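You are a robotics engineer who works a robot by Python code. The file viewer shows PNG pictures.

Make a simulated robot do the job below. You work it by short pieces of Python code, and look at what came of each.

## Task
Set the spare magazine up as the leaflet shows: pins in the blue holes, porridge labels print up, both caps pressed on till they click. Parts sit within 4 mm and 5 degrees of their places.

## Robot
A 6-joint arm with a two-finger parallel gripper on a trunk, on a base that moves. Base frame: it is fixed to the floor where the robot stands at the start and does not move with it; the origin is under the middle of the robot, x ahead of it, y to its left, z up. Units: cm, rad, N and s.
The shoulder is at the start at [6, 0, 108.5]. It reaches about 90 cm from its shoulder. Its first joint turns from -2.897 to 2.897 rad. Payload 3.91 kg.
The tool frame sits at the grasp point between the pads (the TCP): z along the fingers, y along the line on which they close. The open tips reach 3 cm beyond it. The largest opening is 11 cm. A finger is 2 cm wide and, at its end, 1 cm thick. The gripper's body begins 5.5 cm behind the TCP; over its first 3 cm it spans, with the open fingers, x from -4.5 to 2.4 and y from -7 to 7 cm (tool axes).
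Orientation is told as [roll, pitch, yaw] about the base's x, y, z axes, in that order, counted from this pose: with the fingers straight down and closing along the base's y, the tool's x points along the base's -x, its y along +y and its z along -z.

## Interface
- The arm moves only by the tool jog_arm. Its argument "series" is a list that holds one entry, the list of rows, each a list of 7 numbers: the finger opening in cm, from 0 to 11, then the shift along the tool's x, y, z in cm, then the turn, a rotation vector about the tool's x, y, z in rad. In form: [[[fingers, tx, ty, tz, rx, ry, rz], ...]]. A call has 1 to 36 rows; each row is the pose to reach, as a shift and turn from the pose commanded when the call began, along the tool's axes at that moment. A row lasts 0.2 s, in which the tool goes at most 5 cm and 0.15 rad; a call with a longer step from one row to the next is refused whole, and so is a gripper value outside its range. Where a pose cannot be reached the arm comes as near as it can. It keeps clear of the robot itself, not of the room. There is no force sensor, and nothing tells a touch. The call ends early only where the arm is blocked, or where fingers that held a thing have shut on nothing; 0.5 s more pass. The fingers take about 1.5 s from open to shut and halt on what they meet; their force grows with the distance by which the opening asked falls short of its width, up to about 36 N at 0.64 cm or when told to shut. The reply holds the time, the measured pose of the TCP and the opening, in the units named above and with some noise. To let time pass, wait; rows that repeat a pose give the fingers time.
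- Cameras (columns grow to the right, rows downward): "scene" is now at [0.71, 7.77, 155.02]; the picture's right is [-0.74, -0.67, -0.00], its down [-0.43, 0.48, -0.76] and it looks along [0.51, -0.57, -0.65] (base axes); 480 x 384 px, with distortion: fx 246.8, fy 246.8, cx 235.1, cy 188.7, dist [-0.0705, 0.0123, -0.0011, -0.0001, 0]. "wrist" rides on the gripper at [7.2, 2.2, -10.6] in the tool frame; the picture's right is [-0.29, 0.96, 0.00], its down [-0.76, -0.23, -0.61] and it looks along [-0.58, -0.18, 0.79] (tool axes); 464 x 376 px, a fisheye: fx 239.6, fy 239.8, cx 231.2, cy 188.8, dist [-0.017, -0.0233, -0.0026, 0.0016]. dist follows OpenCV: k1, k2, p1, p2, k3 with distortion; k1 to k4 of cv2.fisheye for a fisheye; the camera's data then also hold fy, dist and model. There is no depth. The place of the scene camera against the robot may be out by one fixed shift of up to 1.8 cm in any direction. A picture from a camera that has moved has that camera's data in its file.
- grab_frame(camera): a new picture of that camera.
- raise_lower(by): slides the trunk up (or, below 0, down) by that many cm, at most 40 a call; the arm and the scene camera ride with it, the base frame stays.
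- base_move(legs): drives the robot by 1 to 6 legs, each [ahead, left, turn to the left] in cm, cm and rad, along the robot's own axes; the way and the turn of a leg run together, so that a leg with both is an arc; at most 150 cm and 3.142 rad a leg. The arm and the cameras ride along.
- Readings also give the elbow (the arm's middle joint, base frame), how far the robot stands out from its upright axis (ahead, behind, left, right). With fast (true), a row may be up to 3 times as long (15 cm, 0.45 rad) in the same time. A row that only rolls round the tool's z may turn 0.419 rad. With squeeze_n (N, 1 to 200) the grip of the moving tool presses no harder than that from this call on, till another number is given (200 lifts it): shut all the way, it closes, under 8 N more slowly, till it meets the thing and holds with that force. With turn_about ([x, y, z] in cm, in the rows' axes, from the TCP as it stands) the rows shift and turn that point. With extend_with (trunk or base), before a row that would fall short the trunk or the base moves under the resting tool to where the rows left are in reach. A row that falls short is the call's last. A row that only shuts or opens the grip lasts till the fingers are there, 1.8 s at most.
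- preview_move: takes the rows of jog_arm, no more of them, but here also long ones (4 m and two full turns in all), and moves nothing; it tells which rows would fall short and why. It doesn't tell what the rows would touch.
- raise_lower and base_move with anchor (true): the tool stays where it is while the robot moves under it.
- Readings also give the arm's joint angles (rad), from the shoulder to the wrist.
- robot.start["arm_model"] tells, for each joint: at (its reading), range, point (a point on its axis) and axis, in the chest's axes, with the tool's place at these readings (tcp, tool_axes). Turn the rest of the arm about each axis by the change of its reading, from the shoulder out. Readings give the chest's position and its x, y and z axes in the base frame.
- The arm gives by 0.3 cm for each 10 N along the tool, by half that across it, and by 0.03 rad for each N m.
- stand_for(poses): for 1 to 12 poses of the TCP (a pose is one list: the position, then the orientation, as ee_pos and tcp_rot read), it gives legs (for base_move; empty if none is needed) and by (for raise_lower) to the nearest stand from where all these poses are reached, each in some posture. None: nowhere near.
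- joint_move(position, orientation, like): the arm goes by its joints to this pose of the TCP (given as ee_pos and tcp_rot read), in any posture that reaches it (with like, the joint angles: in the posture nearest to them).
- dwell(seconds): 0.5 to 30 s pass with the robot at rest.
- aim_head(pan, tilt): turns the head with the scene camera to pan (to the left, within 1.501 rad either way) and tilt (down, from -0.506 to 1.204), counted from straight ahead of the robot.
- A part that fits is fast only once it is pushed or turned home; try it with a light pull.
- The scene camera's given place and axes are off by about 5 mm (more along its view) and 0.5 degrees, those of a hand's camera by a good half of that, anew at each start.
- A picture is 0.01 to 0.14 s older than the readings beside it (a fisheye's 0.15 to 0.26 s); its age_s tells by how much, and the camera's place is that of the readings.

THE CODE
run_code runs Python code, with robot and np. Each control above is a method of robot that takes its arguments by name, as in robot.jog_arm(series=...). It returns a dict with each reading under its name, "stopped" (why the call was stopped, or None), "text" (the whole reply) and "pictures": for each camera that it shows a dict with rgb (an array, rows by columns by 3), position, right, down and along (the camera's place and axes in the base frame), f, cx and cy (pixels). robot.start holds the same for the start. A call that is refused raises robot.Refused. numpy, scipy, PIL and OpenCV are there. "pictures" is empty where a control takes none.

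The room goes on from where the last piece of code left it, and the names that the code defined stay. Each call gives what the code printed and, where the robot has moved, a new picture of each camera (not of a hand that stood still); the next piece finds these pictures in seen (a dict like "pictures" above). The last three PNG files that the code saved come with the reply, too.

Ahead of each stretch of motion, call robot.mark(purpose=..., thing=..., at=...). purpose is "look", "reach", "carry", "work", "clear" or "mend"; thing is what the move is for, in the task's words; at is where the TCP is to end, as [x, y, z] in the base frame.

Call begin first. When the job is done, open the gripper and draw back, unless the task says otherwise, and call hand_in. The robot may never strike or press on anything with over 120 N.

Request:
begin()

```text
The code runs in /workdir/runs/start0.
time_s: 0.0
ee_pos: [10.95, -29.4, 121.96]
tcp_rot: [0.0, -0.001, 0.001]
grip_width: 11.01
joint angles: [1.4, -0.023, 0.0, 1.574, 0.0, 1.592, -1.4]
elbow: [5.25, 4.09, 144.79]
trunk travel left (down, up): [-52.5, 6.5]
robot x, y, heading: [-0.18, 0.44, -0.002]
stands out: [29.6, 29.6, 29.6, 36.4]
chest position: [-0.05, 0.05, 108.45]
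chest axes: [[1.0, 0.0, 0.0002], [0.0, 1.0, -0.0001], [-0.0002, 0.0001, 1.0]]
head pan, tilt: [-0.84, 0.709]
at 0 s; pictures: scene, wrist
```

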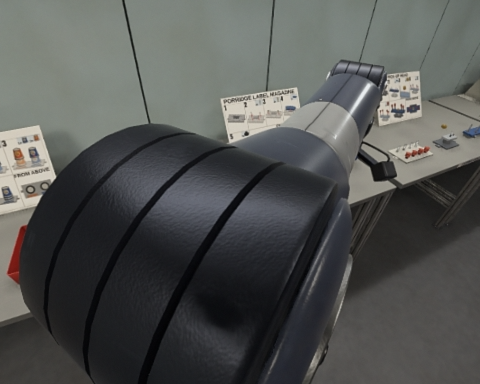

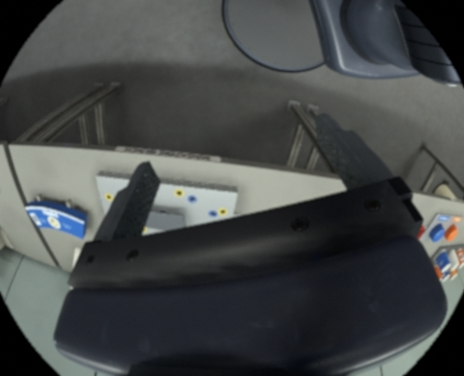

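```python
import numpy as np, cv2, json
from PIL import Image
s=robot.start
for k,v in s.items():
    if k!='pictures': print(k, v)
for c,p in s['pictures'].items():
    print(c,{k:v for k,v in p.items() if k!='rgb'})
def save(p,name,sc=2,crop=None):
    im=p['rgb'] if isinstance(p,dict) else p
    if crop is not None:
        x0,y0,x1,y1=crop; im=im[y0:y1,x0:x1]
    im=cv2.resize(im,None,fx=sc,fy=sc,interpolation=cv2.INTER_CUBIC)
    Image.fromarray(im).save(name)
save(s['pictures']['scene'],'a.png',3); save(s['pictures']['wrist'],'b.png',3)
```

```text
stopped None
text time_s: 0.0
ee_pos: [10.95, -29.4, 121.96]
tcp_rot: [0.0, -0.001, 0.001]
grip_width: 11.01
joint angles: [1.4, -0.023, 0.0, 1.574, 0.0, 1.592, -1.4]
elbow: [5.25, 4.09, 144.79]
trunk travel left (down, up): [-52.5, 6.5]
robot x, y, heading: [-0.18, 0.44, -0.002]
stands out: [29.6, 29.6, 29.6, 36.4]
chest position: [-0.05, 0.05, 108.45]
chest axes: [[1.0, 0.0, 0.0002], [0.0, 1.0, -0.0001], [-0.0002, 0.0001, 1.0]]
head pan, tilt: [-0.84, 0.709]
time_s 0.0
ee_pos [10.95, -29.4, 121.96]
tcp_rot [0.0, -0.001, 0.001]
grip_width 11.01
joint angles [1.4, -0.023, 0.0, 1.574, 0.0, 1.592, -1.4]
elbow [5.25, 4.09, 144.79]
trunk travel left (down, up) [-52.5, 6.5]
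robot x, y, heading [-0.18, 0.44, -0.002]
stands out [29.6, 29.6, 29.6, 36.4]
chest position [-0.05, 0.05, 108.45]
chest axes [[1.0, 0.0, 0.0002], [0.0, 1.0, -0.0001], [-0.0002, 0.0001, 1.0]]
head pan, tilt [-0.84, 0.709]
arm_model {'at': [1.4001, -0.02339, 0.0, 1.57376, 0.0, 1.59104, -1.39975], 'range': [[-2.86234, 2.86234], [-1.46608, 2.05949], [0.0, 0.0], [0.03491, 2.6529], [-2.86234, 2.86234], [-2.00713, 2.00713], [-3.00197, 3.00197]], 'point': [[6.02, 0.0, -16.55], [6.02, -0.01, 0.01], [5.98, 0.25, 10.93], [5.38, 3.79, 36.33], [7.21, -6.87, 33.55], [11.09, -29.38, 34.02], [11.09, -29.38, 27.02]], 'axis': [[-0.0002, 0.0001, -1.0], [0.9855, 0.1699, -0.0002], [0.0, 0.0, 0.0], [0.9855, 0.1699, -0.0002], [0.1698, -0.9853, 0.0203], [0.9855, 0.1699, -0.0003], [-0.0003, -0.0001, -1.0]], 'slides': [False, False, False, False, False, False, False], 'tcp': [11.09, -29.38, 13.52], 'tool_axes': [[-1.0, 0.0003, 0.0003], [0.0003, 1.0, -0.0001], [-0.0003, -0.0001, -1.0]]}
scene {'position': array([  0.71,   7.77, 155.02]), 'right': array([-7.442e-01, -6.679e-01, -1.000e-04]), 'down': array([-0.4343,  0.4841, -0.7597]), 'along': array([ 0.5074, -0.5653, -0.6503]), 'f': 246.8, 'cx': 235.1, 'cy': 188.7, 'fy': 246.8, 'dist': array([-0.0705,  0.0123, -0.0011, -0.0001,  0.    ]), 'model': 'radial', 'age_s': 0.046}
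wrist {'position': array([  3.85, -27.06, 132.54]), 'right': array([2.910e-01, 9.567e-01, 8.000e-04]), 'down': array([ 0.7599, -0.2317,  0.6074]), 'along': array([ 0.5813, -0.1761, -0.7944]), 'f': 239.6, 'cx': 231.2, 'cy': 188.8, 'fy': 239.8, 'dist': array([-0.017 , -0.0233, -0.0026,  0.0016]), 'model': 'fisheye', 'age_s': 0.195}
at 0 s; pictures: a.png, b.png
```

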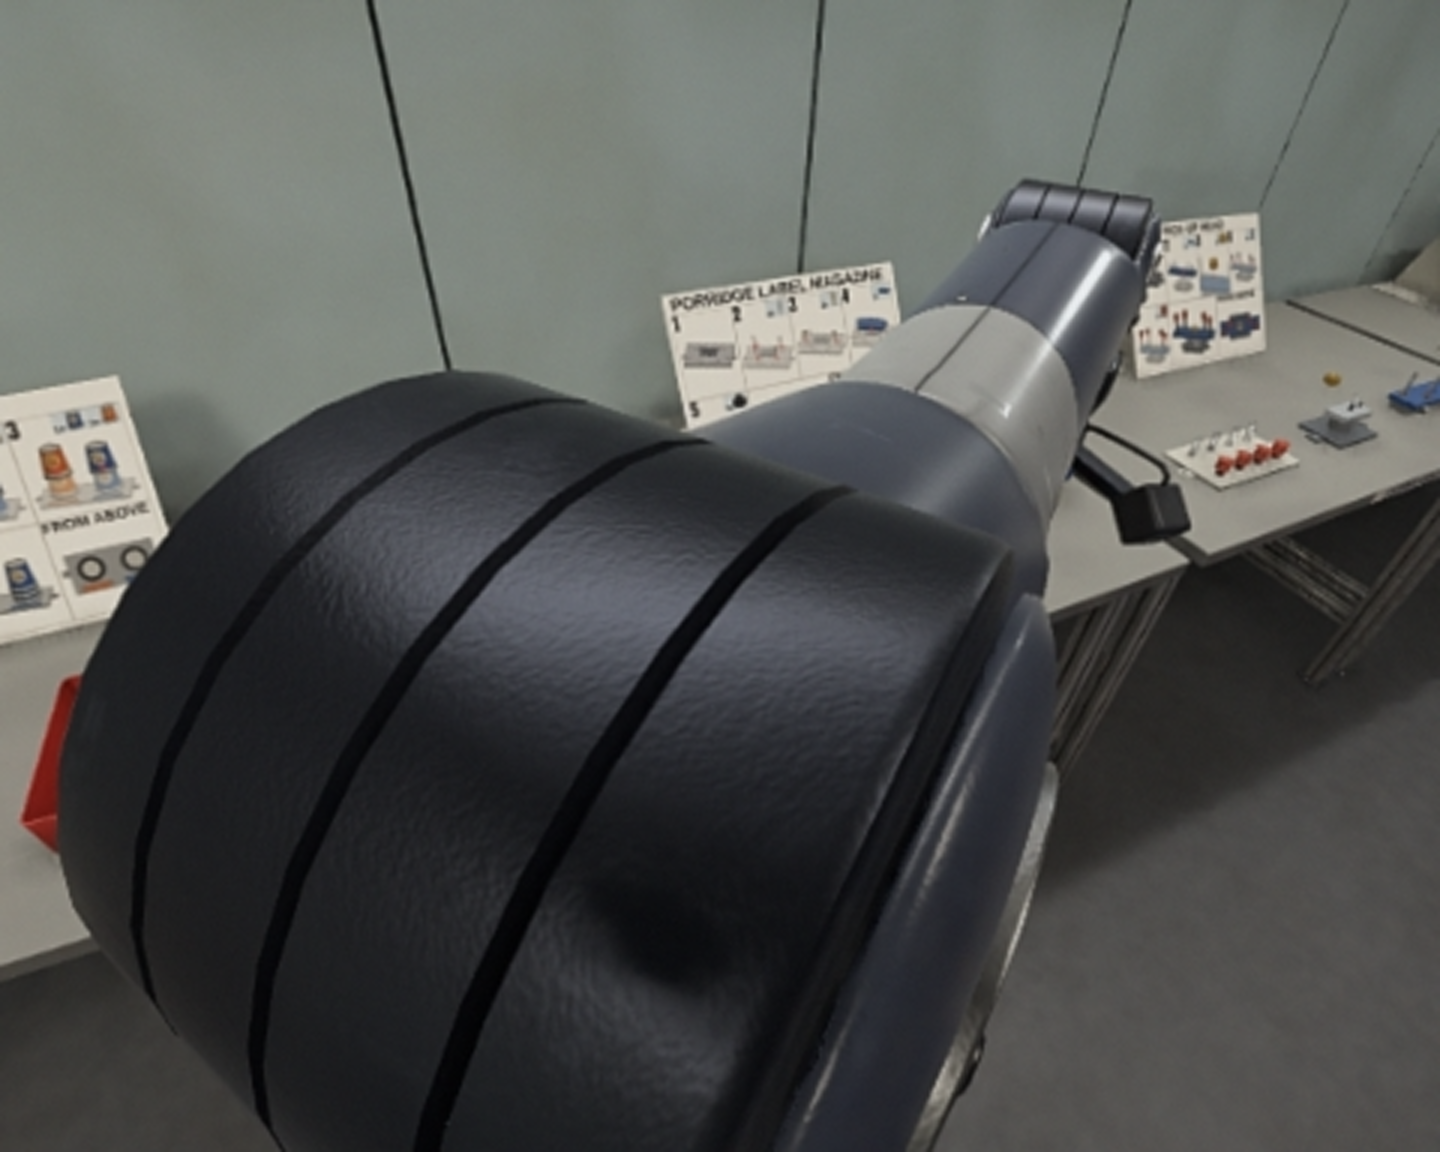

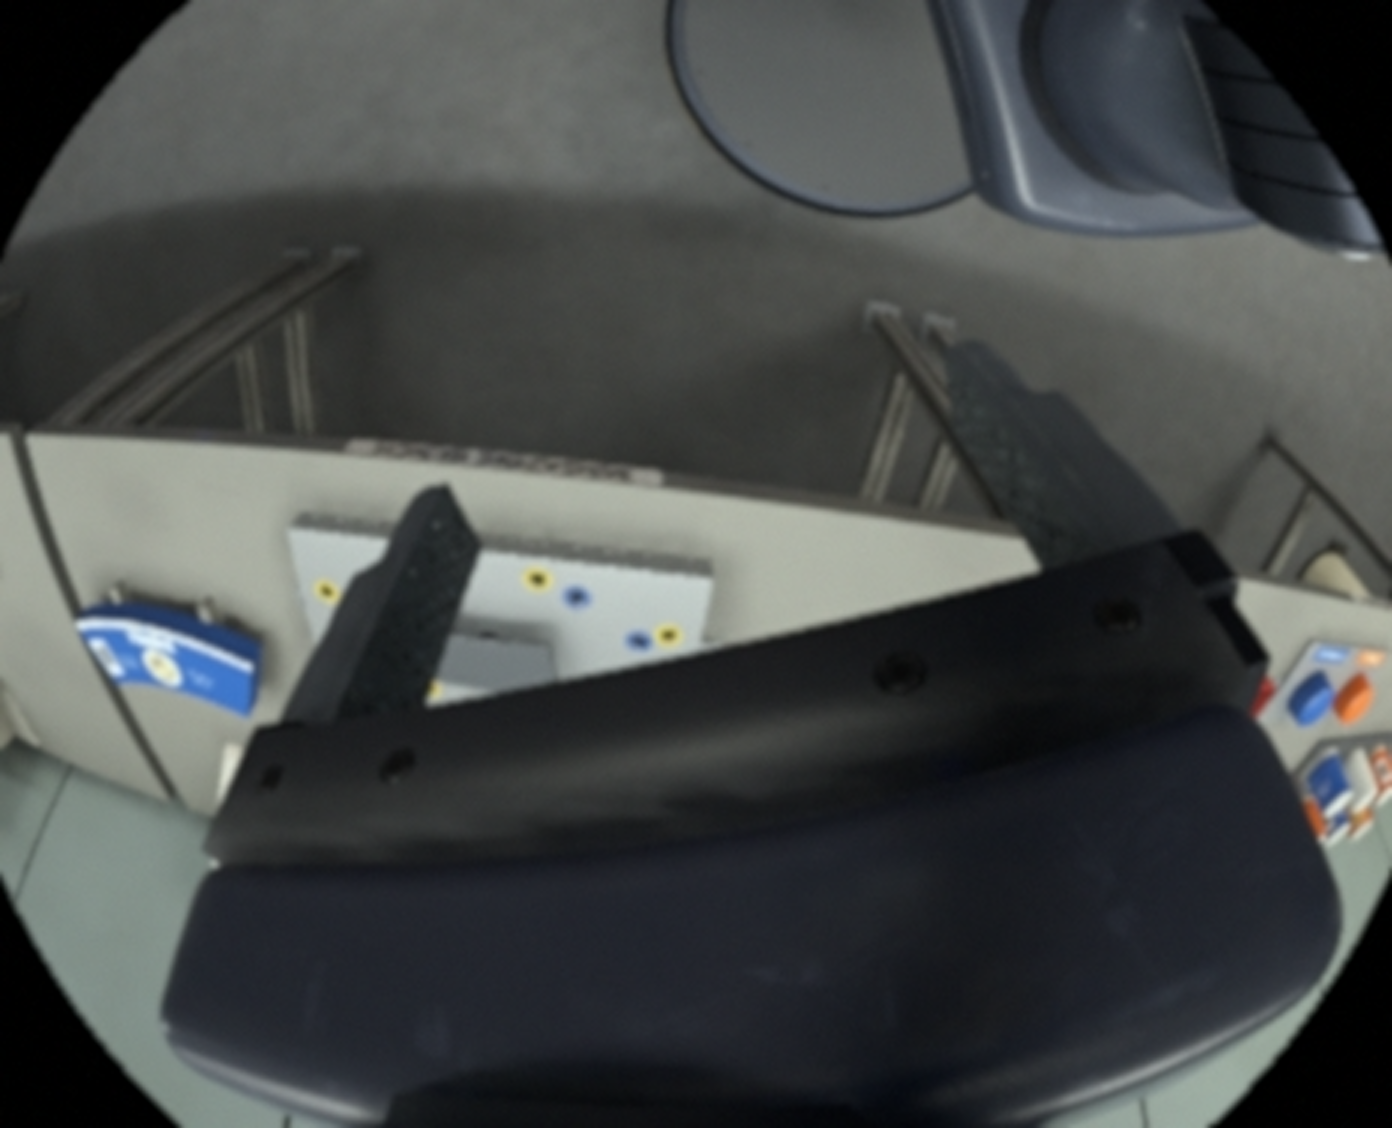

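```python
from scipy.spatial.transform import Rotation as Rot
def Kof(p): return np.array([[p['f'],0,p['cx']],[0,p.get('fy',p['f']),p['cy']],[0,0,1.]])
def Rof(p): return np.stack([p['right'],p['down'],p['along']],1)
def rays(p,uv):
    uv=np.array(uv,float).reshape(-1,2)
    if p['model']=='fisheye':
        x=(uv[:,0]-p['cx'])/p['f']; y=(uv[:,1]-p['cy'])/p['fy']
        td=np.hypot(x,y); th=td.copy(); k=p['dist']
        for i in range(20):
            t2=th*th
            fv=th*(1+k[0]*t2+k[1]*t2**2+k[2]*t2**3+k[3]*t2**4)-td
            df=1+3*k[0]*t2+5*k[1]*t2**2+7*k[2]*t2**3+9*k[3]*t2**4
            th-=fv/df
        sn=np.sin(th)/np.maximum(td,1e-9)
        d=np.stack([x*sn,y*sn,np.cos(th)],1)
    else:
        u=cv2.undistortPointsIter(uv.reshape(-1,1,2),Kof(p),np.array(p['dist']),None,None,(3,50,1e-9)).reshape(-1,2)
        d=np.c_[u,np.ones(len(u))]; d/=np.linalg.norm(d,axis=1)[:,None]
    return d@Rof(p).T
def proj(p,X):
    X=np.array(X,float).reshape(-1,3); c=(X-p['position'])@Rof(p)
    if p['model']=='fisheye':
        r=np.hypot(c[:,0],c[:,1]); th=np.arctan2(r,c[:,2]); k=p['dist']; t2=th*th
        td=th*(1+k[0]*t2+k[1]*t2**2+k[2]*t2**3+k[3]*t2**4); sc=td/np.maximum(r,1e-9)
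        return np.stack([p['cx']+p['f']*c[:,0]*sc,p['cy']+p['fy']*c[:,1]*sc],1)
    x=c[:,0]/c[:,2]; y=c[:,1]/c[:,2]; k1,k2,p1,p2,k3=p['dist']; r2=x*x+y*y
    rad=1+k1*r2+k2*r2**2+k3*r2**3
    xd=x*rad+2*p1*x*y+p2*(r2+2*x*x); yd=y*rad+p1*(r2+2*y*y)+2*p2*x*y
    return np.stack([p['cx']+p['f']*xd,p['cy']+p['fy']*yd],1)
def onz(p,uv,z):
    d=rays(p,uv); t=(z-p['position'][2])/d[:,2]
    return p['position']+d*t[:,None]
def tri(obs):
    A=np.zeros((3,3)); b=np.zeros(3)
    for p,uv in obs:
        d=rays(p,uv)[0]; M=np.eye(3)-np.outer(d,d); A+=M; b+=M@p['position']
    X=np.linalg.solve(A,b)
    return X,[np.round(proj(p,X)[0]-uv,2) for p,uv in obs]
np.set_printoptions(precision=3,suppress=True,linewidth=150)
S0=s['pictures']['scene']; W0=s['pictures']['wrist']
for z in (70,80,90,100):
    print(z)
    print(onz(W0,np.array([[25,435],[350,452],[660,485],[1020,540]])/3,z))
    print(onz(S0,np.array([[0,965],[1060,608],[1185,563],[1400,480]])/3,z))
print(onz(W0,np.array([[300,255],[345,252],[880,310],[940,322]])/3,0))
print(onz(S0,np.array([[1310,680]])/3,0))
```

```text
70
[[  -0.822 -125.408   70.   ]
 [  24.31   -71.433   70.   ]
 [  38.699  -41.161   70.   ]
 [  56.904   -3.913   70.   ]]
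[[  79.99    39.316   70.   ]
 [  15.379  -97.872   70.   ]
 [   2.34  -125.229   70.   ]
 [ -26.927 -189.005   70.   ]]
80
[[  -0.075 -109.682   80.   ]
 [  21.039  -64.338   80.   ]
 [  33.127  -38.906   80.   ]
 [  48.421   -7.614   80.   ]]
[[  70.665   35.606   80.   ]
 [  13.653  -85.446   80.   ]
 [   2.148 -109.586   80.   ]
 [ -23.676 -165.861   80.   ]]
90
[[  0.672 -93.957  90.   ]
 [ 17.767 -57.243  90.   ]
 [ 27.555 -36.652  90.   ]
 [ 39.938 -11.315  90.   ]]
[[  61.34    31.895   90.   ]
 [  11.928  -73.021   90.   ]
 [   1.957  -93.943   90.   ]
 [ -20.426 -142.716   90.   ]]
100
[[  1.419 -78.231 100.   ]
 [ 14.496 -50.147 100.   ]
 [ 21.982 -34.397 100.   ]
 [ 31.454 -15.016 100.   ]]
[[  52.015   28.185  100.   ]
 [  10.203  -60.595  100.   ]
 [   1.765  -78.3    100.   ]
 [ -17.175 -119.572  100.   ]]
[[   1.718 -109.595    0.   ]
 [   5.975  -99.597    0.   ]
 [  51.755   -3.892    0.   ]
 [  56.923    7.802    0.   ]]
[[ -39.557 -204.456    0.   ]]
at 0 s; pictures: none, as the robot has not moved
```

```python
hd=-0.444
N=np.array([np.cos(hd),np.sin(hd),0]); U=np.array([-np.sin(hd),np.cos(hd),0]); Z=np.array([0,0,1.])
B=np.stack([N,U,Z],1)
def tb(X): return np.array(X)@B
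def fb(X): return np.array(X)@B.T
print(tb(onz(S0,np.array([[1138,378],[1265,348],[1285,302],[0,643],[105,622]])/3,80)))
print(tb(onz(W0,np.array([[290,530],[712,576],[165,665],[25,435],[180,800],[1310,700],[1265,695]])/3,82)))
d=tb(rays(S0,np.array([[662,295],[891,262]])/3)); c=tb(S0['position'])
for n in (90,95,100): print(c+d*((n-c[0])/d[:,0])[:,None])
```

```text
[[ 101.151 -144.042   80.   ]
 [ 101.819 -190.444   80.   ]
 [ 121.945 -227.412   80.   ]
 [ 101.838   75.759   80.   ]
 [ 100.717   61.21    80.   ]]
[[ 54.68  -55.98   82.   ]
 [ 54.135 -15.226  82.   ]
 [ 79.42  -82.654  82.   ]
 [ 45.831 -96.176  82.   ]
 [116.622 -97.272  82.   ]
 [ 65.491  85.732  82.   ]
 [ 64.451  69.749  82.   ]]
[[ 90.    -25.099 118.761]
 [ 90.    -61.358 118.763]]
[[ 95.    -26.848 116.806]
 [ 95.    -65.062 116.808]]
[[100.    -28.596 114.85 ]
 [100.    -68.767 114.852]]
at 0 s; pictures: none, as the robot has not moved
```

```python
last=s
def arc_leg(cur,goal):
    x,y,h=cur; gx,gy,gh=goal; th=gh-h
    D=np.array([[np.cos(h),np.sin(h)],[-np.sin(h),np.cos(h)]])@np.array([gx-x,gy-y])
    if abs(th)<1e-4: return [float(D[0]),float(D[1]),0.0]
    V=np.array([[np.sin(th),-(1-np.cos(th))],[1-np.cos(th),np.sin(th)]])/th
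    v=np.linalg.solve(V,D); return [float(v[0]),float(v[1]),float(th)]
g=fb([7,-36,0]); leg=arc_leg(last['robot x, y, heading'],[g[0],g[1],hd]); print(leg)
at=g+fb([11,-29.4,122])
robot.mark(purpose='reach',thing='spare magazine',at=[float(v) for v in at])
last=robot.base_move(legs=[leg]); print(last['text'])
```

```text
[-0.7952496658547464, -37.35147455941343, -0.442]
time_s: 2.4
ee_pos: [-11.36, -66.12, 121.96]
tcp_rot: [0.0, 0.001, -0.444]
grip_width: 11.01
joint angles: [1.4, -0.023, 0.0, 1.574, 0.0, 1.592, -1.4]
elbow: [-2.36, -33.75, 145.02]
trunk travel left (down, up): [-52.5, 6.5]
robot x, y, heading: [-8.6, -34.86, -0.442]
stands out: [29.6, 29.6, 29.6, 36.3]
chest position: [-8.73, -34.89, 108.48]
chest axes: [[0.9034, -0.4289, 0.0002], [0.4289, 0.9034, -0.0003], [0.0, 0.0003, 1.0]]
head pan, tilt: [-0.84, 0.709]
at 2 s; pictures: scene, wrist
```

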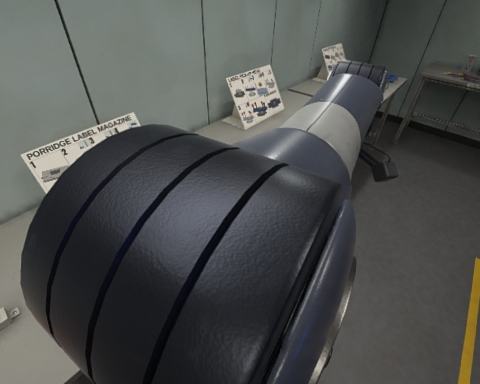

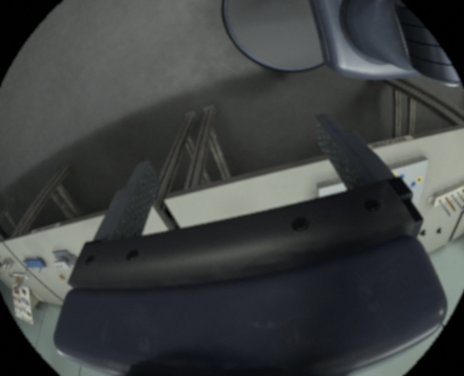

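```python
S1=seen['scene']; W1=seen['wrist']
robot.mark(purpose='look',thing='spare magazine and leaflet',at=last['ee_pos'])
last=robot.aim_head(pan=0.0,tilt=0.8); print(last['text'])
save(W1,'b.png',3)
p=robot.grab_frame(camera='scene'); print(p.keys()); print({k:v for k,v in p['pictures']['scene'].items() if k!='rgb'})
```

```text
time_s: 4.0
ee_pos: [-11.36, -66.14, 121.94]
tcp_rot: [0.0, 0.001, -0.444]
grip_width: 11.01
joint angles: [1.4, -0.023, 0.0, 1.574, 0.0, 1.592, -1.4]
elbow: [-2.18, -33.81, 144.73]
trunk travel left (down, up): [-52.5, 6.5]
robot x, y, heading: [-8.59, -34.85, -0.442]
stands out: [29.6, 29.6, 29.6, 36.4]
chest position: [-8.74, -34.9, 108.48]
chest axes: [[0.9035, -0.4286, 0.0002], [0.4286, 0.9035, -0.0001], [-0.0002, 0.0002, 1.0]]
head pan, tilt: [0.0, 0.798]
dict_keys(['stopped', 'text', 'taken', 'pictures'])
{'position': array([  1.03, -22.69, 154.14]), 'right': array([-0.429, -0.903,  0.   ]), 'down': array([-0.647,  0.307, -0.698]), 'along': array([ 0.63 , -0.3  , -0.716]), 'f': 246.8, 'cx': 235.1, 'cy': 188.7, 'fy': 246.8, 'dist': array([-0.07 ,  0.012, -0.001, -0.   ,  0.   ]), 'model': 'radial', 'age_s': 0.048}
at 4 s; pictures: scene, wrist, b.png
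```

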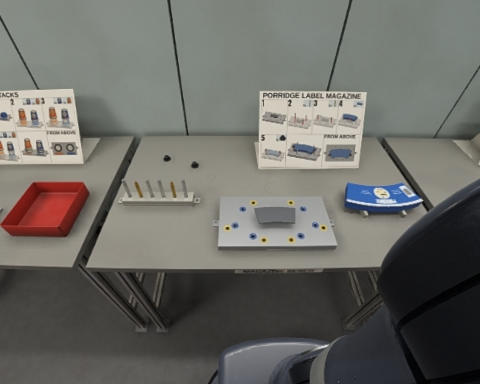

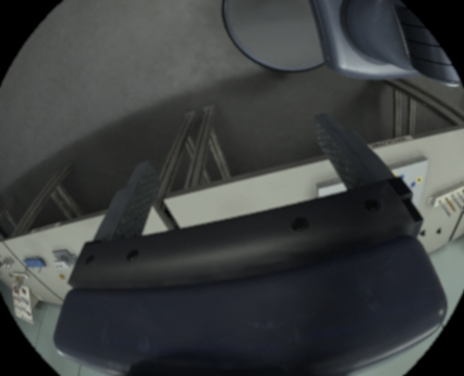

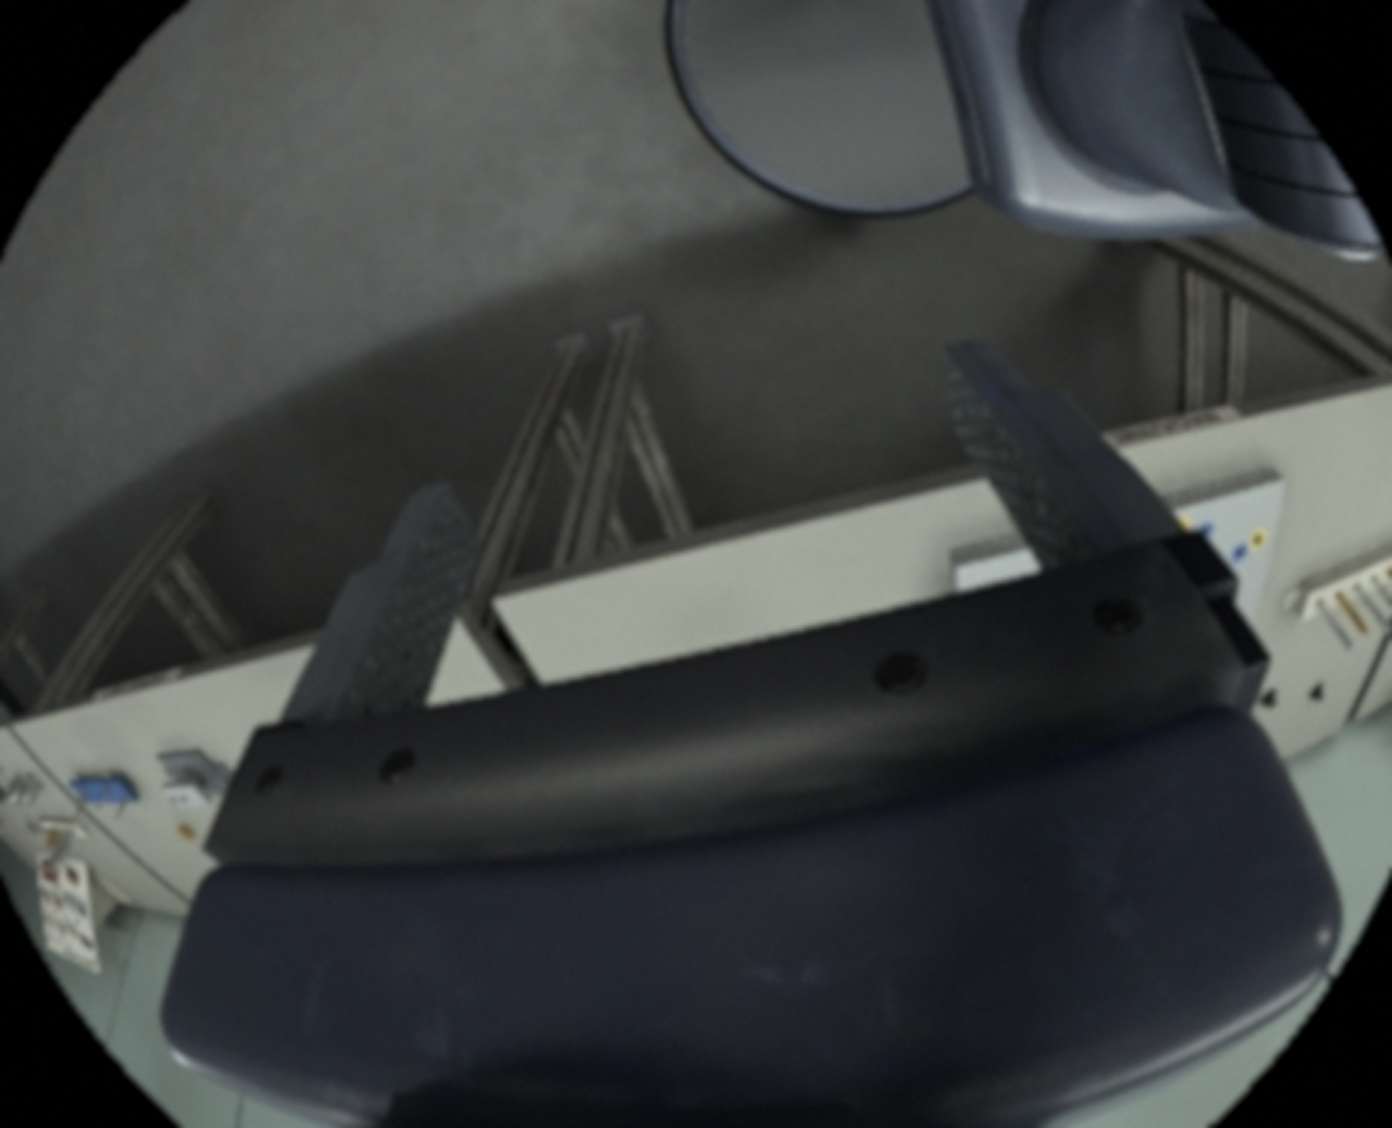

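```python
def grab(cam,n=8):
    ps=[robot.grab_frame(camera=cam)['pictures'][cam] for i in range(n)]
    p=dict(ps[-1]); p['f32']=np.mean([q['rgb'].astype(np.float32) for q in ps],0)
    p['rgb']=np.clip(p['f32']+.5,0,255).astype(np.uint8)
    for k in ('position','right','down','along'): p[k]=np.mean([q[k] for q in ps],0)
    p['sd']=np.std([q['position'] for q in ps],0)
    return p
import time
t=time.time(); S2=grab('scene',16); print(time.time()-t, S2['sd'])
W2=grab('wrist',8); print(W2['sd'])
save(S2,'a.png',10,(250,85,375,175)); save(S2,'b.png',8,(105,145,250,225)); save(S2,'c.png',6,(205,170,435,280))
```

```text
3.6131861209869385 [0. 0. 0.]
[0. 0. 0.]
at 4 s; pictures: a.png, b.png, c.png
```

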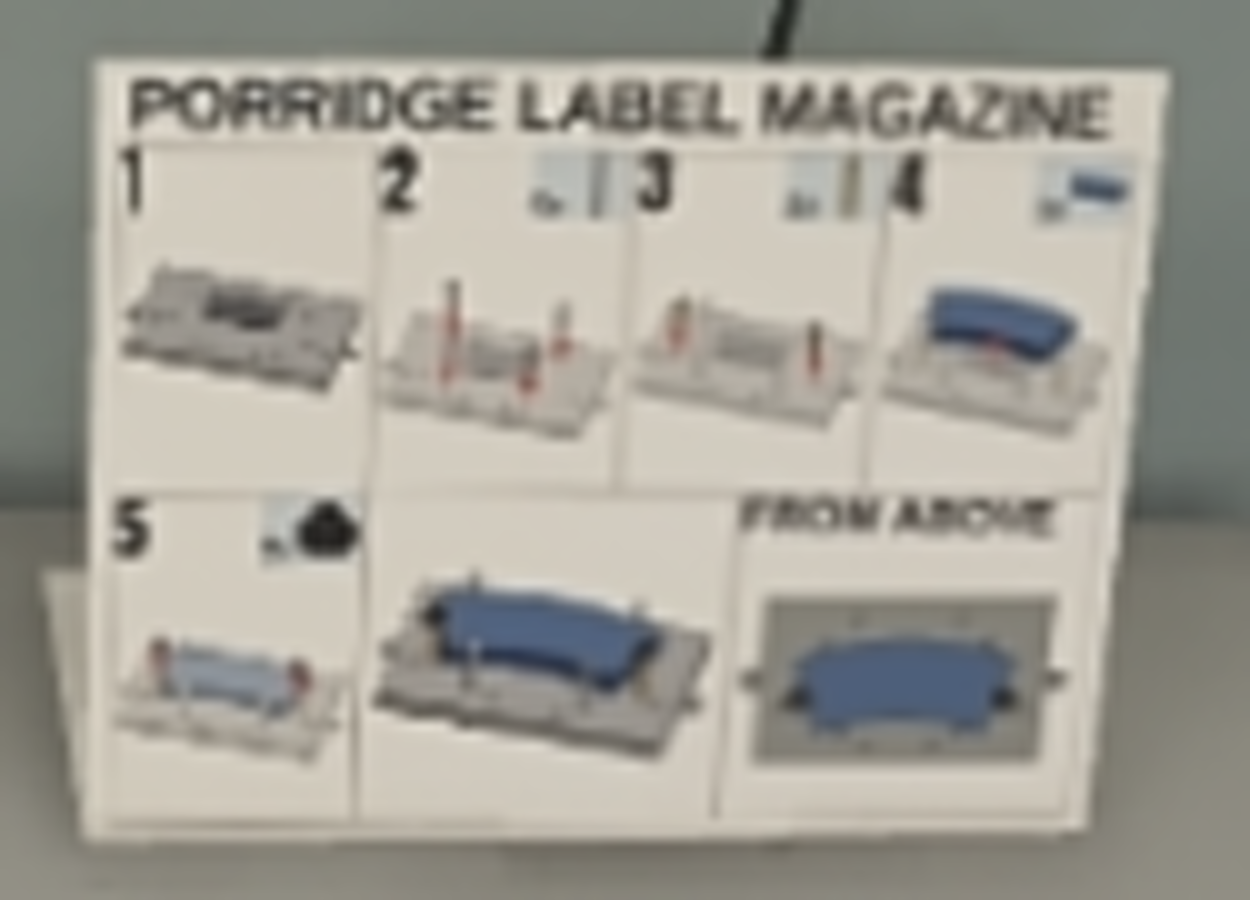

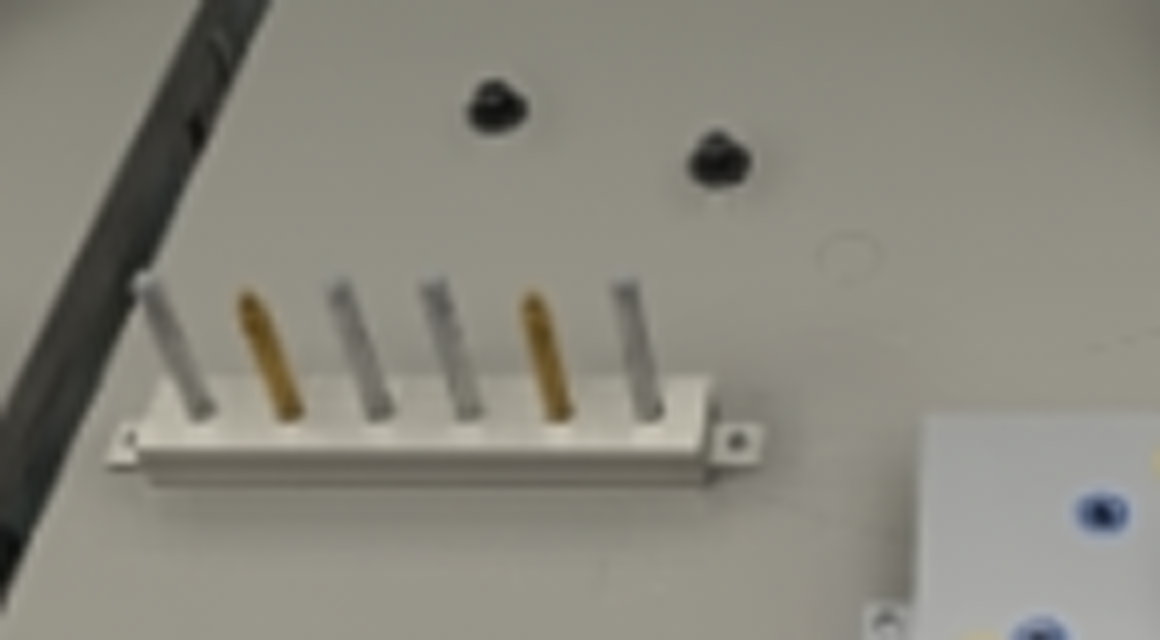

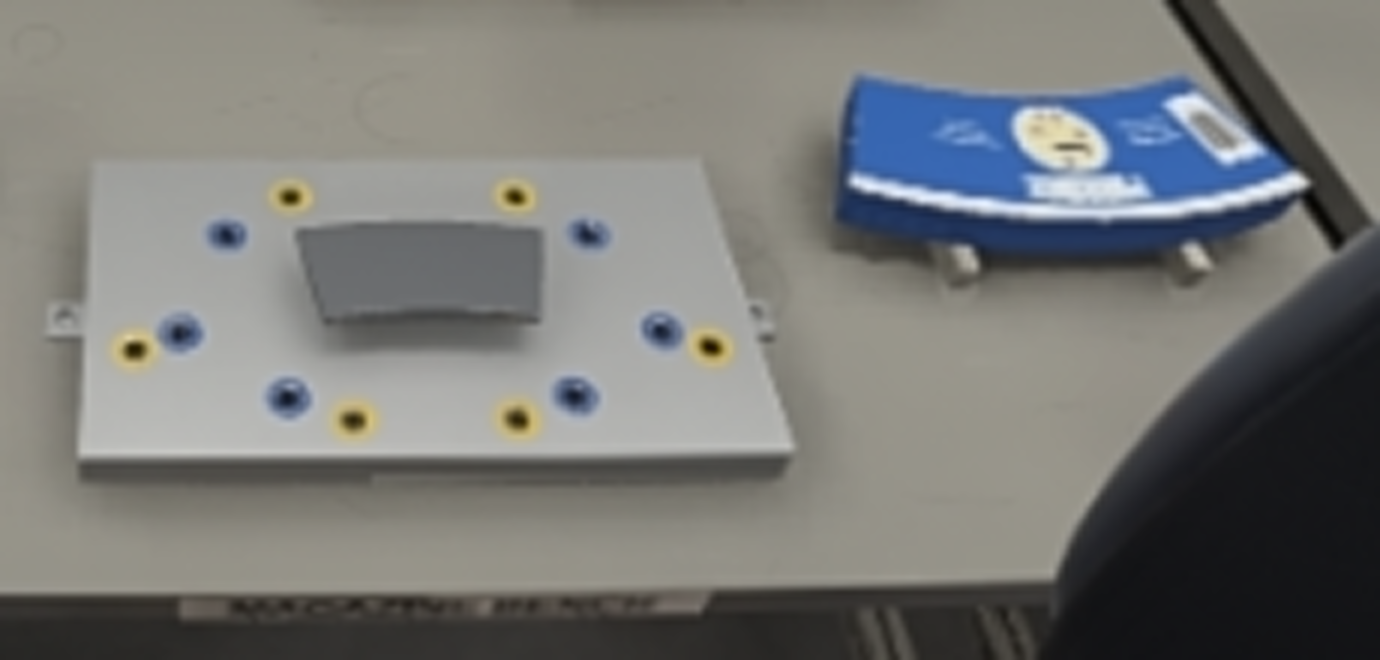

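```python
def cr(xy,sc,x0=0,y0=0): return (np.array(xy,float)+.5)/sc-.5+np.array([x0,y0])
c2=lambda xy: cr(xy,6,205,170); b2=lambda xy: cr(xy,8,105,145); w=lambda xy: cr(xy,3)
def T(name,obs):
    X,r=tri(obs); print(name,tb(X),r); return X
T('yFL',[(S2,c2((353,420))),(W0,w((538,578)))])
T('bFL',[(S2,c2((289,398))),(W0,w((576,596)))])
T('bL',[(S2,c2((180,332))),(W0,w((640,640))),(W1,w((1240,552)))])
T('yL',[(S2,c2((134,350))),(W0,w((669,635))),(W1,w((1257,539)))])
T('cFL',[(S2,c2((78,458))),(W0,w((712,577))),(W1,w((1285,480)))])
T('cFR',[(S2,c2((795,452))),(W0,w((288,529))),(W1,w((955,565)))])
T('labelC',[(S2,c2((1061,139))),(W0,w((163,667)))])
T('labelFL',[(S2,c2((850,182))),(W0,w((252,667)))])
T('labelBL',[(S2,c2((858,76))),(W0,w((250,716)))])
T('cap1',[(S2,b2((497,108))),(W1,w((1317,691)))])
T('cap2',[(S2,b2((719,161))),(W1,w((1269,697)))])
T('pin6top',[(S2,b2((626,288))),(W1,w((1347,645)))])
T('pin5top',[(S2,b2((533,296))),(W1,w((1363,632)))])
T('pin5bot',[(S2,b2((559,415))),(W1,w((1340,595)))])
T('tab',[(S2,b2((737,441))),(W1,w((1295,598)))])
```

```text
yFL [ 56.485 -30.275  82.279] [array([1.82, 0.25]), array([2.22, 0.56])]
bFL [ 58.381 -26.751  81.798] [array([1.74, 0.02]), array([2.17, 0.27])]
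bL [ 57.853 -20.421  87.971] [array([1.69, 1.85]), array([2.52, 2.24]), array([-0.42,  0.47])]
yL [ 56.963 -17.987  87.774] [array([1.85, 1.45]), array([2.69, 1.94]), array([-0.39,  0.3 ])]
cFL [ 50.315 -15.336  87.759] [array([2.14, 1.42]), array([3. , 2.4]), array([-0.43, -0.08])]
cFR [ 50.139 -51.928  88.046] [array([1.37, 1.72]), array([1.4 , 1.33]), array([0.08, 0.92])]
labelC [ 71.434 -74.704  89.026] [array([1.44, 1.17]), array([1.12, 1.47])]
labelFL [ 68.15  -60.375  88.839] [array([1.73, 1.17]), array([1.6 , 1.58])]
labelBL [ 78.418 -64.587  87.688] [array([1.69, 1.01]), array([1.55, 1.39])]
cap1 [96.947 10.753 84.801] [array([-0.31,  0.76]), array([-0.1,  0.8])]
cap2 [92.212 -2.307 84.879] [array([-0.31,  0.81]), array([-0.1 ,  0.88])]
pin6top [72.073 -1.793 94.804] [array([-0.3,  0.8]), array([-0.08,  0.85])]
pin5top [72.361  2.487 94.001] [array([-0.33,  0.88]), array([-0.08,  0.92])]
pin5bot [71.283  2.188 87.765] [array([-0.13,  0.28]), array([-0.03,  0.31])]
tab [70.996 -5.744 85.969] [array([-0.31,  0.92]), array([-0.06,  1.01])]
at 4 s; pictures: none, as the robot has not moved
```

```python
R0=np.diag([-1.,1,-1])
def Rtool(rpy): return Rot.from_euler('xyz',rpy).as_matrix()@R0
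def pose(r): return np.array(r['ee_pos'],float),Rtool(r['tcp_rot'])
P,R=pose(last)
Wt=dict(W2); 
Wt['position']=R.T@(W2['position']-P)
for k in ('right','down','along'): Wt[k]=R.T@W2[k]
print({k:Wt[k] for k in ('position','right','down','along')})
def gam(im,g=0.55): return (255*(np.clip(im,0,255)/255.)**g).astype(np.uint8)
save(gam(W2['f32']),'a.png',8,(80,140,200,260)); save(gam(W2['f32']),'b.png',8,(300,100,420,220))
# rectified top view
def topview(p,z,n0,n1,u0,u1,ppc=20,src=None):
    ns=np.arange(n1,n0,-1/ppc); us=np.arange(u1,u0,-1/ppc)
    uu,nn=np.meshgrid(us,ns); X=fb(np.stack([nn,uu,np.full_like(nn,z)],-1).reshape(-1,3))
    uv=proj(p,X).reshape(nn.shape+(2,)).astype(np.float32)
    return np.clip(cv2.remap(p['f32'] if src is None else src,uv[...,0],uv[...,1],cv2.INTER_CUBIC),0,255).astype(np.uint8)
Image.fromarray(topview(S2,89,45,85,-95,-10,16)).save('c.png')
for z in (88,89,90):
    print(z); print(tb(onz(S2,[c2(q) for q in [(846,187),(858,76),(1186,77),(1311,184),(1085,224),(1030,96)]],z)))
print(tb(onz(S2,[c2(q) for q in [(289,398),(575,396),(227,235),(589,234),(180,332),(661,330)]],88)))
```

```text
{'position': array([  7.082,   2.085, -10.753]), 'right': array([-0.289,  0.957,  0.   ]), 'down': array([-0.759, -0.229, -0.61 ]), 'along': array([-0.584, -0.176,  0.793])}
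88
[[ 69.055 -60.052  88.   ]
 [ 78.661 -63.884  88.   ]
 [ 78.596 -86.314  88.   ]
 [ 69.102 -89.96   88.   ]
 [ 66.027 -73.828  88.   ]
 [ 76.823 -74.772  88.   ]]
89
[[ 68.173 -59.447  89.   ]
 [ 77.633 -63.221  89.   ]
 [ 77.569 -85.312  89.   ]
 [ 68.219 -88.903  89.   ]
 [ 65.19  -73.015  89.   ]
 [ 75.823 -73.944  89.   ]]
90
[[ 67.29  -58.842  90.   ]
 [ 76.605 -62.558  90.   ]
 [ 76.542 -84.31   90.   ]
 [ 67.336 -87.846  90.   ]
 [ 64.353 -72.202  90.   ]
 [ 74.823 -73.117  90.   ]]
[[ 54.3   -25.621  88.   ]
 [ 54.343 -40.803  88.   ]
 [ 65.445 -22.572  88.   ]
 [ 65.472 -43.641  88.   ]
 [ 58.572 -19.866  88.   ]
 [ 58.597 -46.358  88.   ]]
at 4 s; pictures: a.png, b.png, c.png
```

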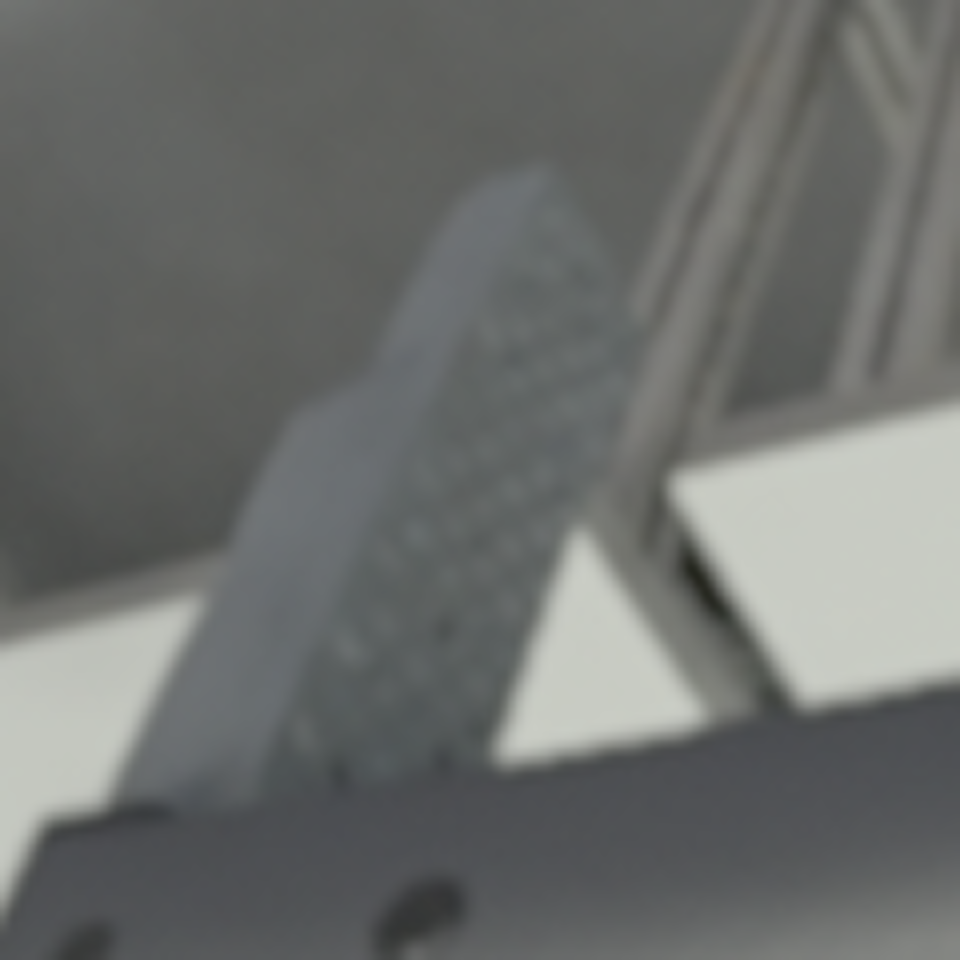

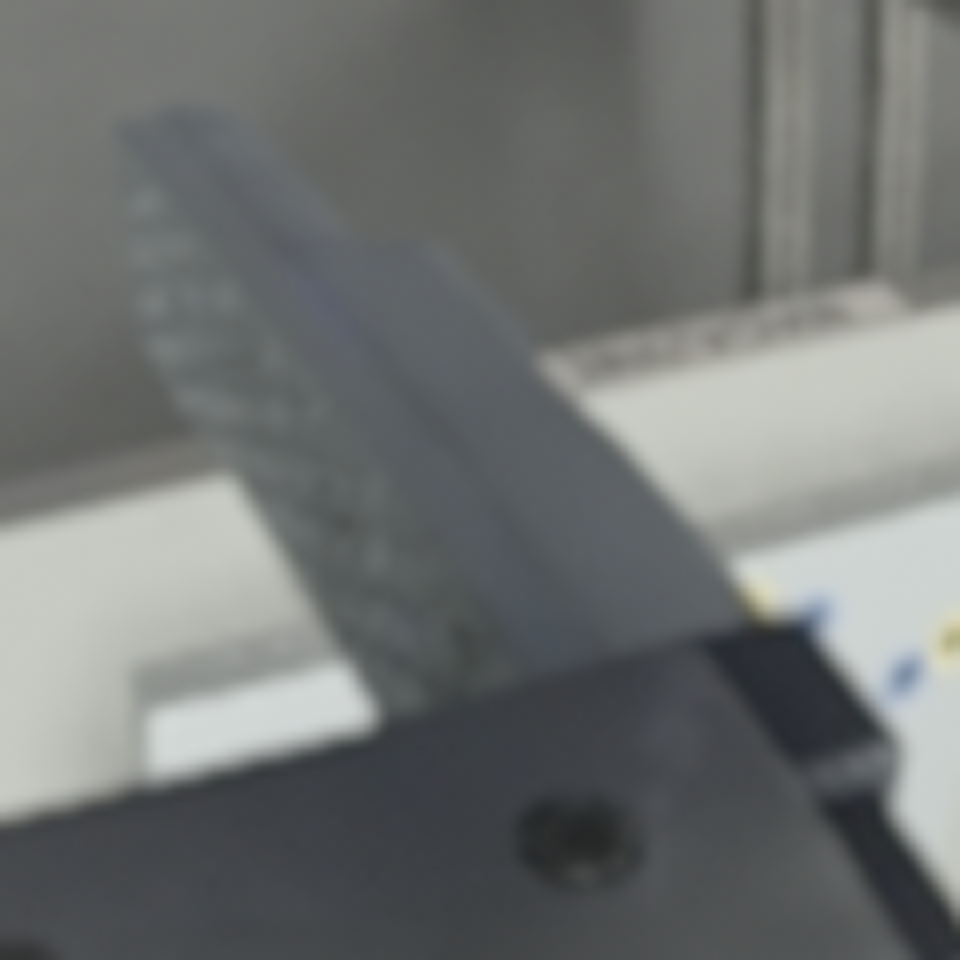

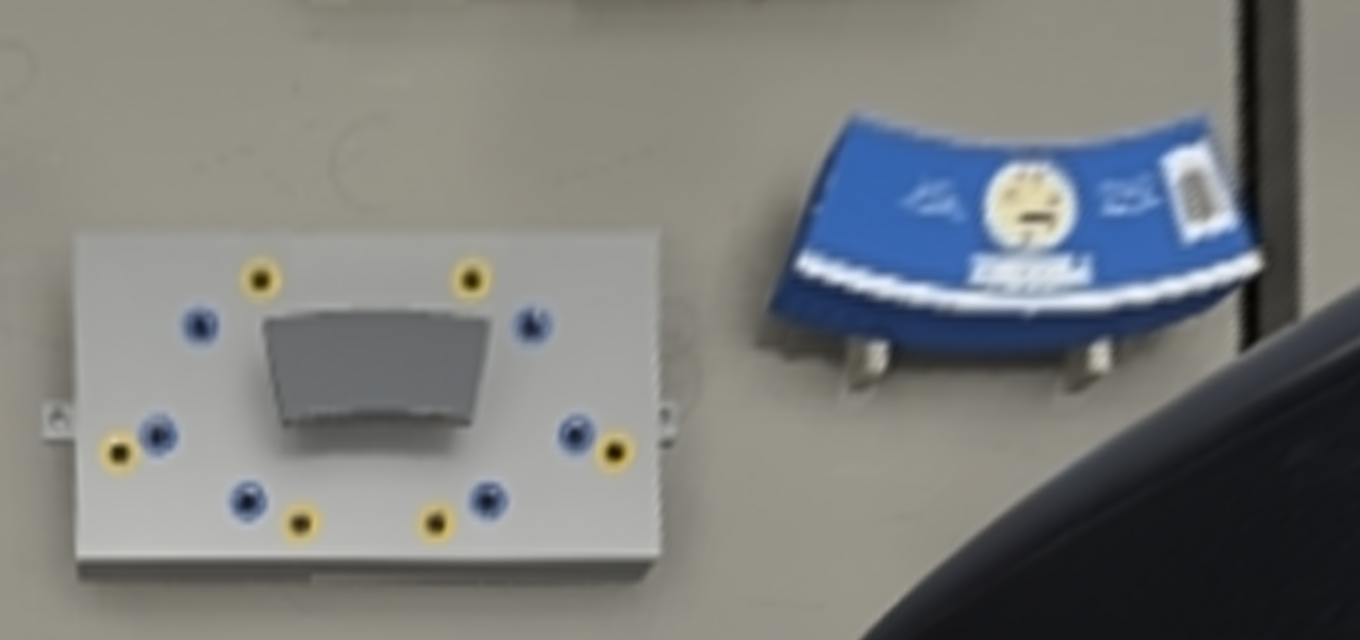

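```python
def onplane(p,uv,ax,val):
    d=rays(p,uv); t=(val-p['position'][ax])/d[:,ax]; return p['position']+d*t[:,None]
print('L x=1',onplane(Wt,[cr(q,8,80,140) for q in [(548,168),(470,192),(372,370),(295,415),(228,545),(110,805),(255,800)]],0,1.0))
print('L y=-5.5',onplane(Wt,[cr(q,8,80,140) for q in [(548,168),(255,800),(645,330),(575,530),(495,762)]],1,-5.5))
print('R x=1',onplane(Wt,[cr(q,8,300,100) for q in [(115,128),(222,110),(352,238),(435,243),(545,370),(620,450),(755,620),(520,675)]],0,1.0))
print('R y=5.5',onplane(Wt,[cr(q,8,300,100) for q in [(115,128),(520,675),(140,350),(235,480),(385,718)]],1,5.5))
from scipy.interpolate import CubicSpline
from scipy.spatial.transform import Slerp
def Rb(yaw=0,pitch=0,roll=0):
    # tool rotation in base frame from bench-frame yaw, pitch (about the yawed y), roll
    return Rtool([roll,pitch,hd+yaw])
def show(r):
    P,R=pose(r); rp=r['tcp_rot']; b=r['robot x, y, heading']
    print('t',r['time_s'],'tcp(n,u,z)',tb(P),'rpy',[rp[0],rp[1],round(rp[2]-hd,4)],'grip',r['grip_width'],'q',r['joint angles'],'base',tb([b[0],b[1],0])[:2],round(b[2]-hd,3),'chest z',r['chest position'][2],'stopped',r['stopped'])
show(last)
print(robot.stand_for(poses=[[*map(float,fb(X)),0,0,hd] for X in ([71.5,18,95],[71.5,18,108],[54,-41,95],[65.5,-44,95],[58.6,-46.4,108])]))
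print(robot.stand_for(poses=[[*map(float,fb(X)),0,0,hd] for X in ([97,11,88.5],[92,-2,88.5])]))
```

```text
L x=1 [[ 1.    -5.771  2.971]
 [ 1.    -6.629  3.017]
 [ 1.    -6.601  0.381]
 [ 1.    -7.263  0.053]
 [ 1.    -7.216 -1.49 ]
 [ 1.    -7.091 -4.031]
 [ 1.    -5.666 -4.208]]
L y=-5.5 [[ 1.21  -5.5    2.496]
 [ 1.13  -5.5   -4.349]
 [-0.633 -5.5    2.621]
 [-0.705 -5.5    0.032]
 [-0.721 -5.5   -2.402]]
R x=1 [[ 1.     5.639  2.963]
 [ 1.     6.533  2.885]
 [ 1.     6.575  0.381]
 [ 1.     7.084  0.078]
 [ 1.     7.011 -1.696]
 [ 1.     7.028 -2.638]
 [ 1.     6.986 -4.265]
 [ 1.     5.585 -4.196]]
R y=5.5 [[ 1.239  5.5    2.425]
 [ 1.148  5.5   -4.356]
 [-0.795  5.5    2.578]
 [-0.605  5.5    0.219]
 [-0.514  5.5   -2.625]]
t 4.0 tcp(n,u,z) [ 18.152 -64.607 121.94 ] rpy [0.0, 0.001, 0.0] grip 11.01 q [1.4, -0.023, 0.0, 1.574, 0.0, 1.592, -1.4] base [  7.213 -35.161] 0.002 chest z 108.48 stopped None
{'stopped': None, 'text': 'legs: [[15.0, 22.5, 0.0]]\nby: 0.0', 'legs': [[15.0, 22.5, 0.0]], 'by': 0.0, 'pictures': {}}
{'stopped': None, 'text': 'legs: [[37.5, 15.0, 0.0]]\nby: -20.0', 'legs': [[37.5, 15.0, 0.0]], 'by': -20.0, 'pictures': {}}
at 4 s; pictures: scene, wrist
```

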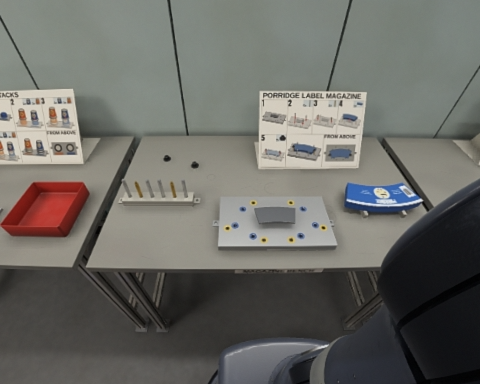

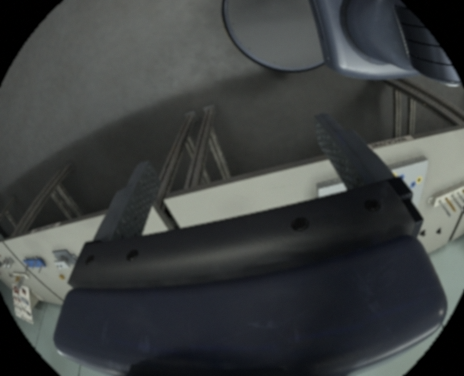

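```python
def path_pts(pts,blend):
    pts=[np.array(p,float) for p in pts]; out=[pts[0]]
    if np.isscalar(blend): blend=[blend]*(len(pts)-2)
    for i in range(1,len(pts)-1):
        a,b,c=pts[i-1],pts[i],pts[i+1]; la=np.linalg.norm(b-a); lc=np.linalg.norm(c-b)
        bl=blend[i-1]; ba,bc=(bl,bl) if np.isscalar(bl) else bl
        ra=min(ba,la*(1 if i==1 else .5)); rc=min(bc,lc*(1 if i==len(pts)-2 else .5))
        p0=b+(a-b)/la*ra; p2=b+(c-b)/lc*rc
        for t in np.linspace(0,1,21): out.append((1-t)**2*p0+2*t*(1-t)*b+t*t*p2)
    out.append(pts[-1]); out=np.array(out)
    sl=np.r_[0,np.cumsum(np.linalg.norm(np.diff(out,axis=0),axis=1))]
    return out,sl
def profile(n,ramp):
    v=np.array([min(1,(i+1)/(ramp+1),(n-i)/(ramp+1)) for i in range(n)]); return np.cumsum(v)/v.sum()
def plan(wps,Rg=None,g=None,vmax=4.0,blend=4.0,rot_span=(0,1),g_span=(0,1),ramp=2,start=None,wmax=0.14):
    P,R=pose(last) if start is None else start
    if Rg is None: Rg=R
    g1=gcmd if g is None else g
    out,sl=path_pts([P]+[fb(x) for x in wps],blend)
    rv=Rot.from_matrix(R.T@Rg).as_rotvec()
    for n in range(1,200):
        f=profile(n,ramp)
        fr=np.clip((f-rot_span[0])/(rot_span[1]-rot_span[0]),0,1)
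        if np.diff(np.r_[0,f]).max()*sl[-1]<=vmax and np.diff(np.r_[0,fr]).max()*np.linalg.norm(rv)<=wmax: break
    fg=np.clip((f-g_span[0])/(g_span[1]-g_span[0]),0,1)
    rows=[]
    for a,b,c in zip(f,fr,fg):
        X=np.array([np.interp(a*sl[-1],sl,out[:,k]) for k in range(3)])
        rows.append([float(gcmd+(g1-gcmd)*c),*map(float,R.T@(X-P)),*map(float,rv*b)])
    return rows
log=[]
def jog(rows,**kw):
    global last,gcmd
    last=robot.jog_arm(series=[rows],**kw); gcmd=rows[-1][0]; show(last); log.append({k:v for k,v in last.items() if k!='pictures'})
    if last['stopped']: print(last['text'])
    return last
def go(wps,Rg=None,g=None,squeeze_n=None,**kw):
    rows=plan(wps,Rg,g,**kw); print(len(rows),'rows')
    return jog(rows,**({} if squeeze_n is None else {'squeeze_n':squeeze_n}))
def mark(purpose,thing,X): robot.mark(purpose=purpose,thing=thing,at=[round(float(v),2) for v in fb(X)])
def drive(n,u,yaw=0,**kw):
    global last
    g=fb([n,u,0]); leg=arc_leg(last['robot x, y, heading'],[g[0],g[1],hd+yaw]); print(leg)
    last=robot.base_move(legs=[leg],**kw); show(last)
gcmd=11.0
mark('reach','steel pin',[71.5,-2,102])
drive(13,-14)
S3=grab('scene'); W3=grab('wrist')
rows=plan([[59,-32,105]],Rb(),2.8)
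print(len(rows)); print(robot.preview_move(series=[rows])['text'])
save(S3,'a.png',3)
```

```text
[5.808284636595392, 21.155051155002987, -0.0020000000000000018]
t 5.7 tcp(n,u,z) [ 23.702 -43.496 122.05 ] rpy [0.0, 0.001, -0.004] grip 11.01 q [1.4, -0.023, 0.0, 1.574, 0.0, 1.59, -1.4] base [ 12.967 -13.665] -0.003 chest z 108.54 stopped None
13
every row is in reach
at 6 s; pictures: scene, wrist, a.png
```

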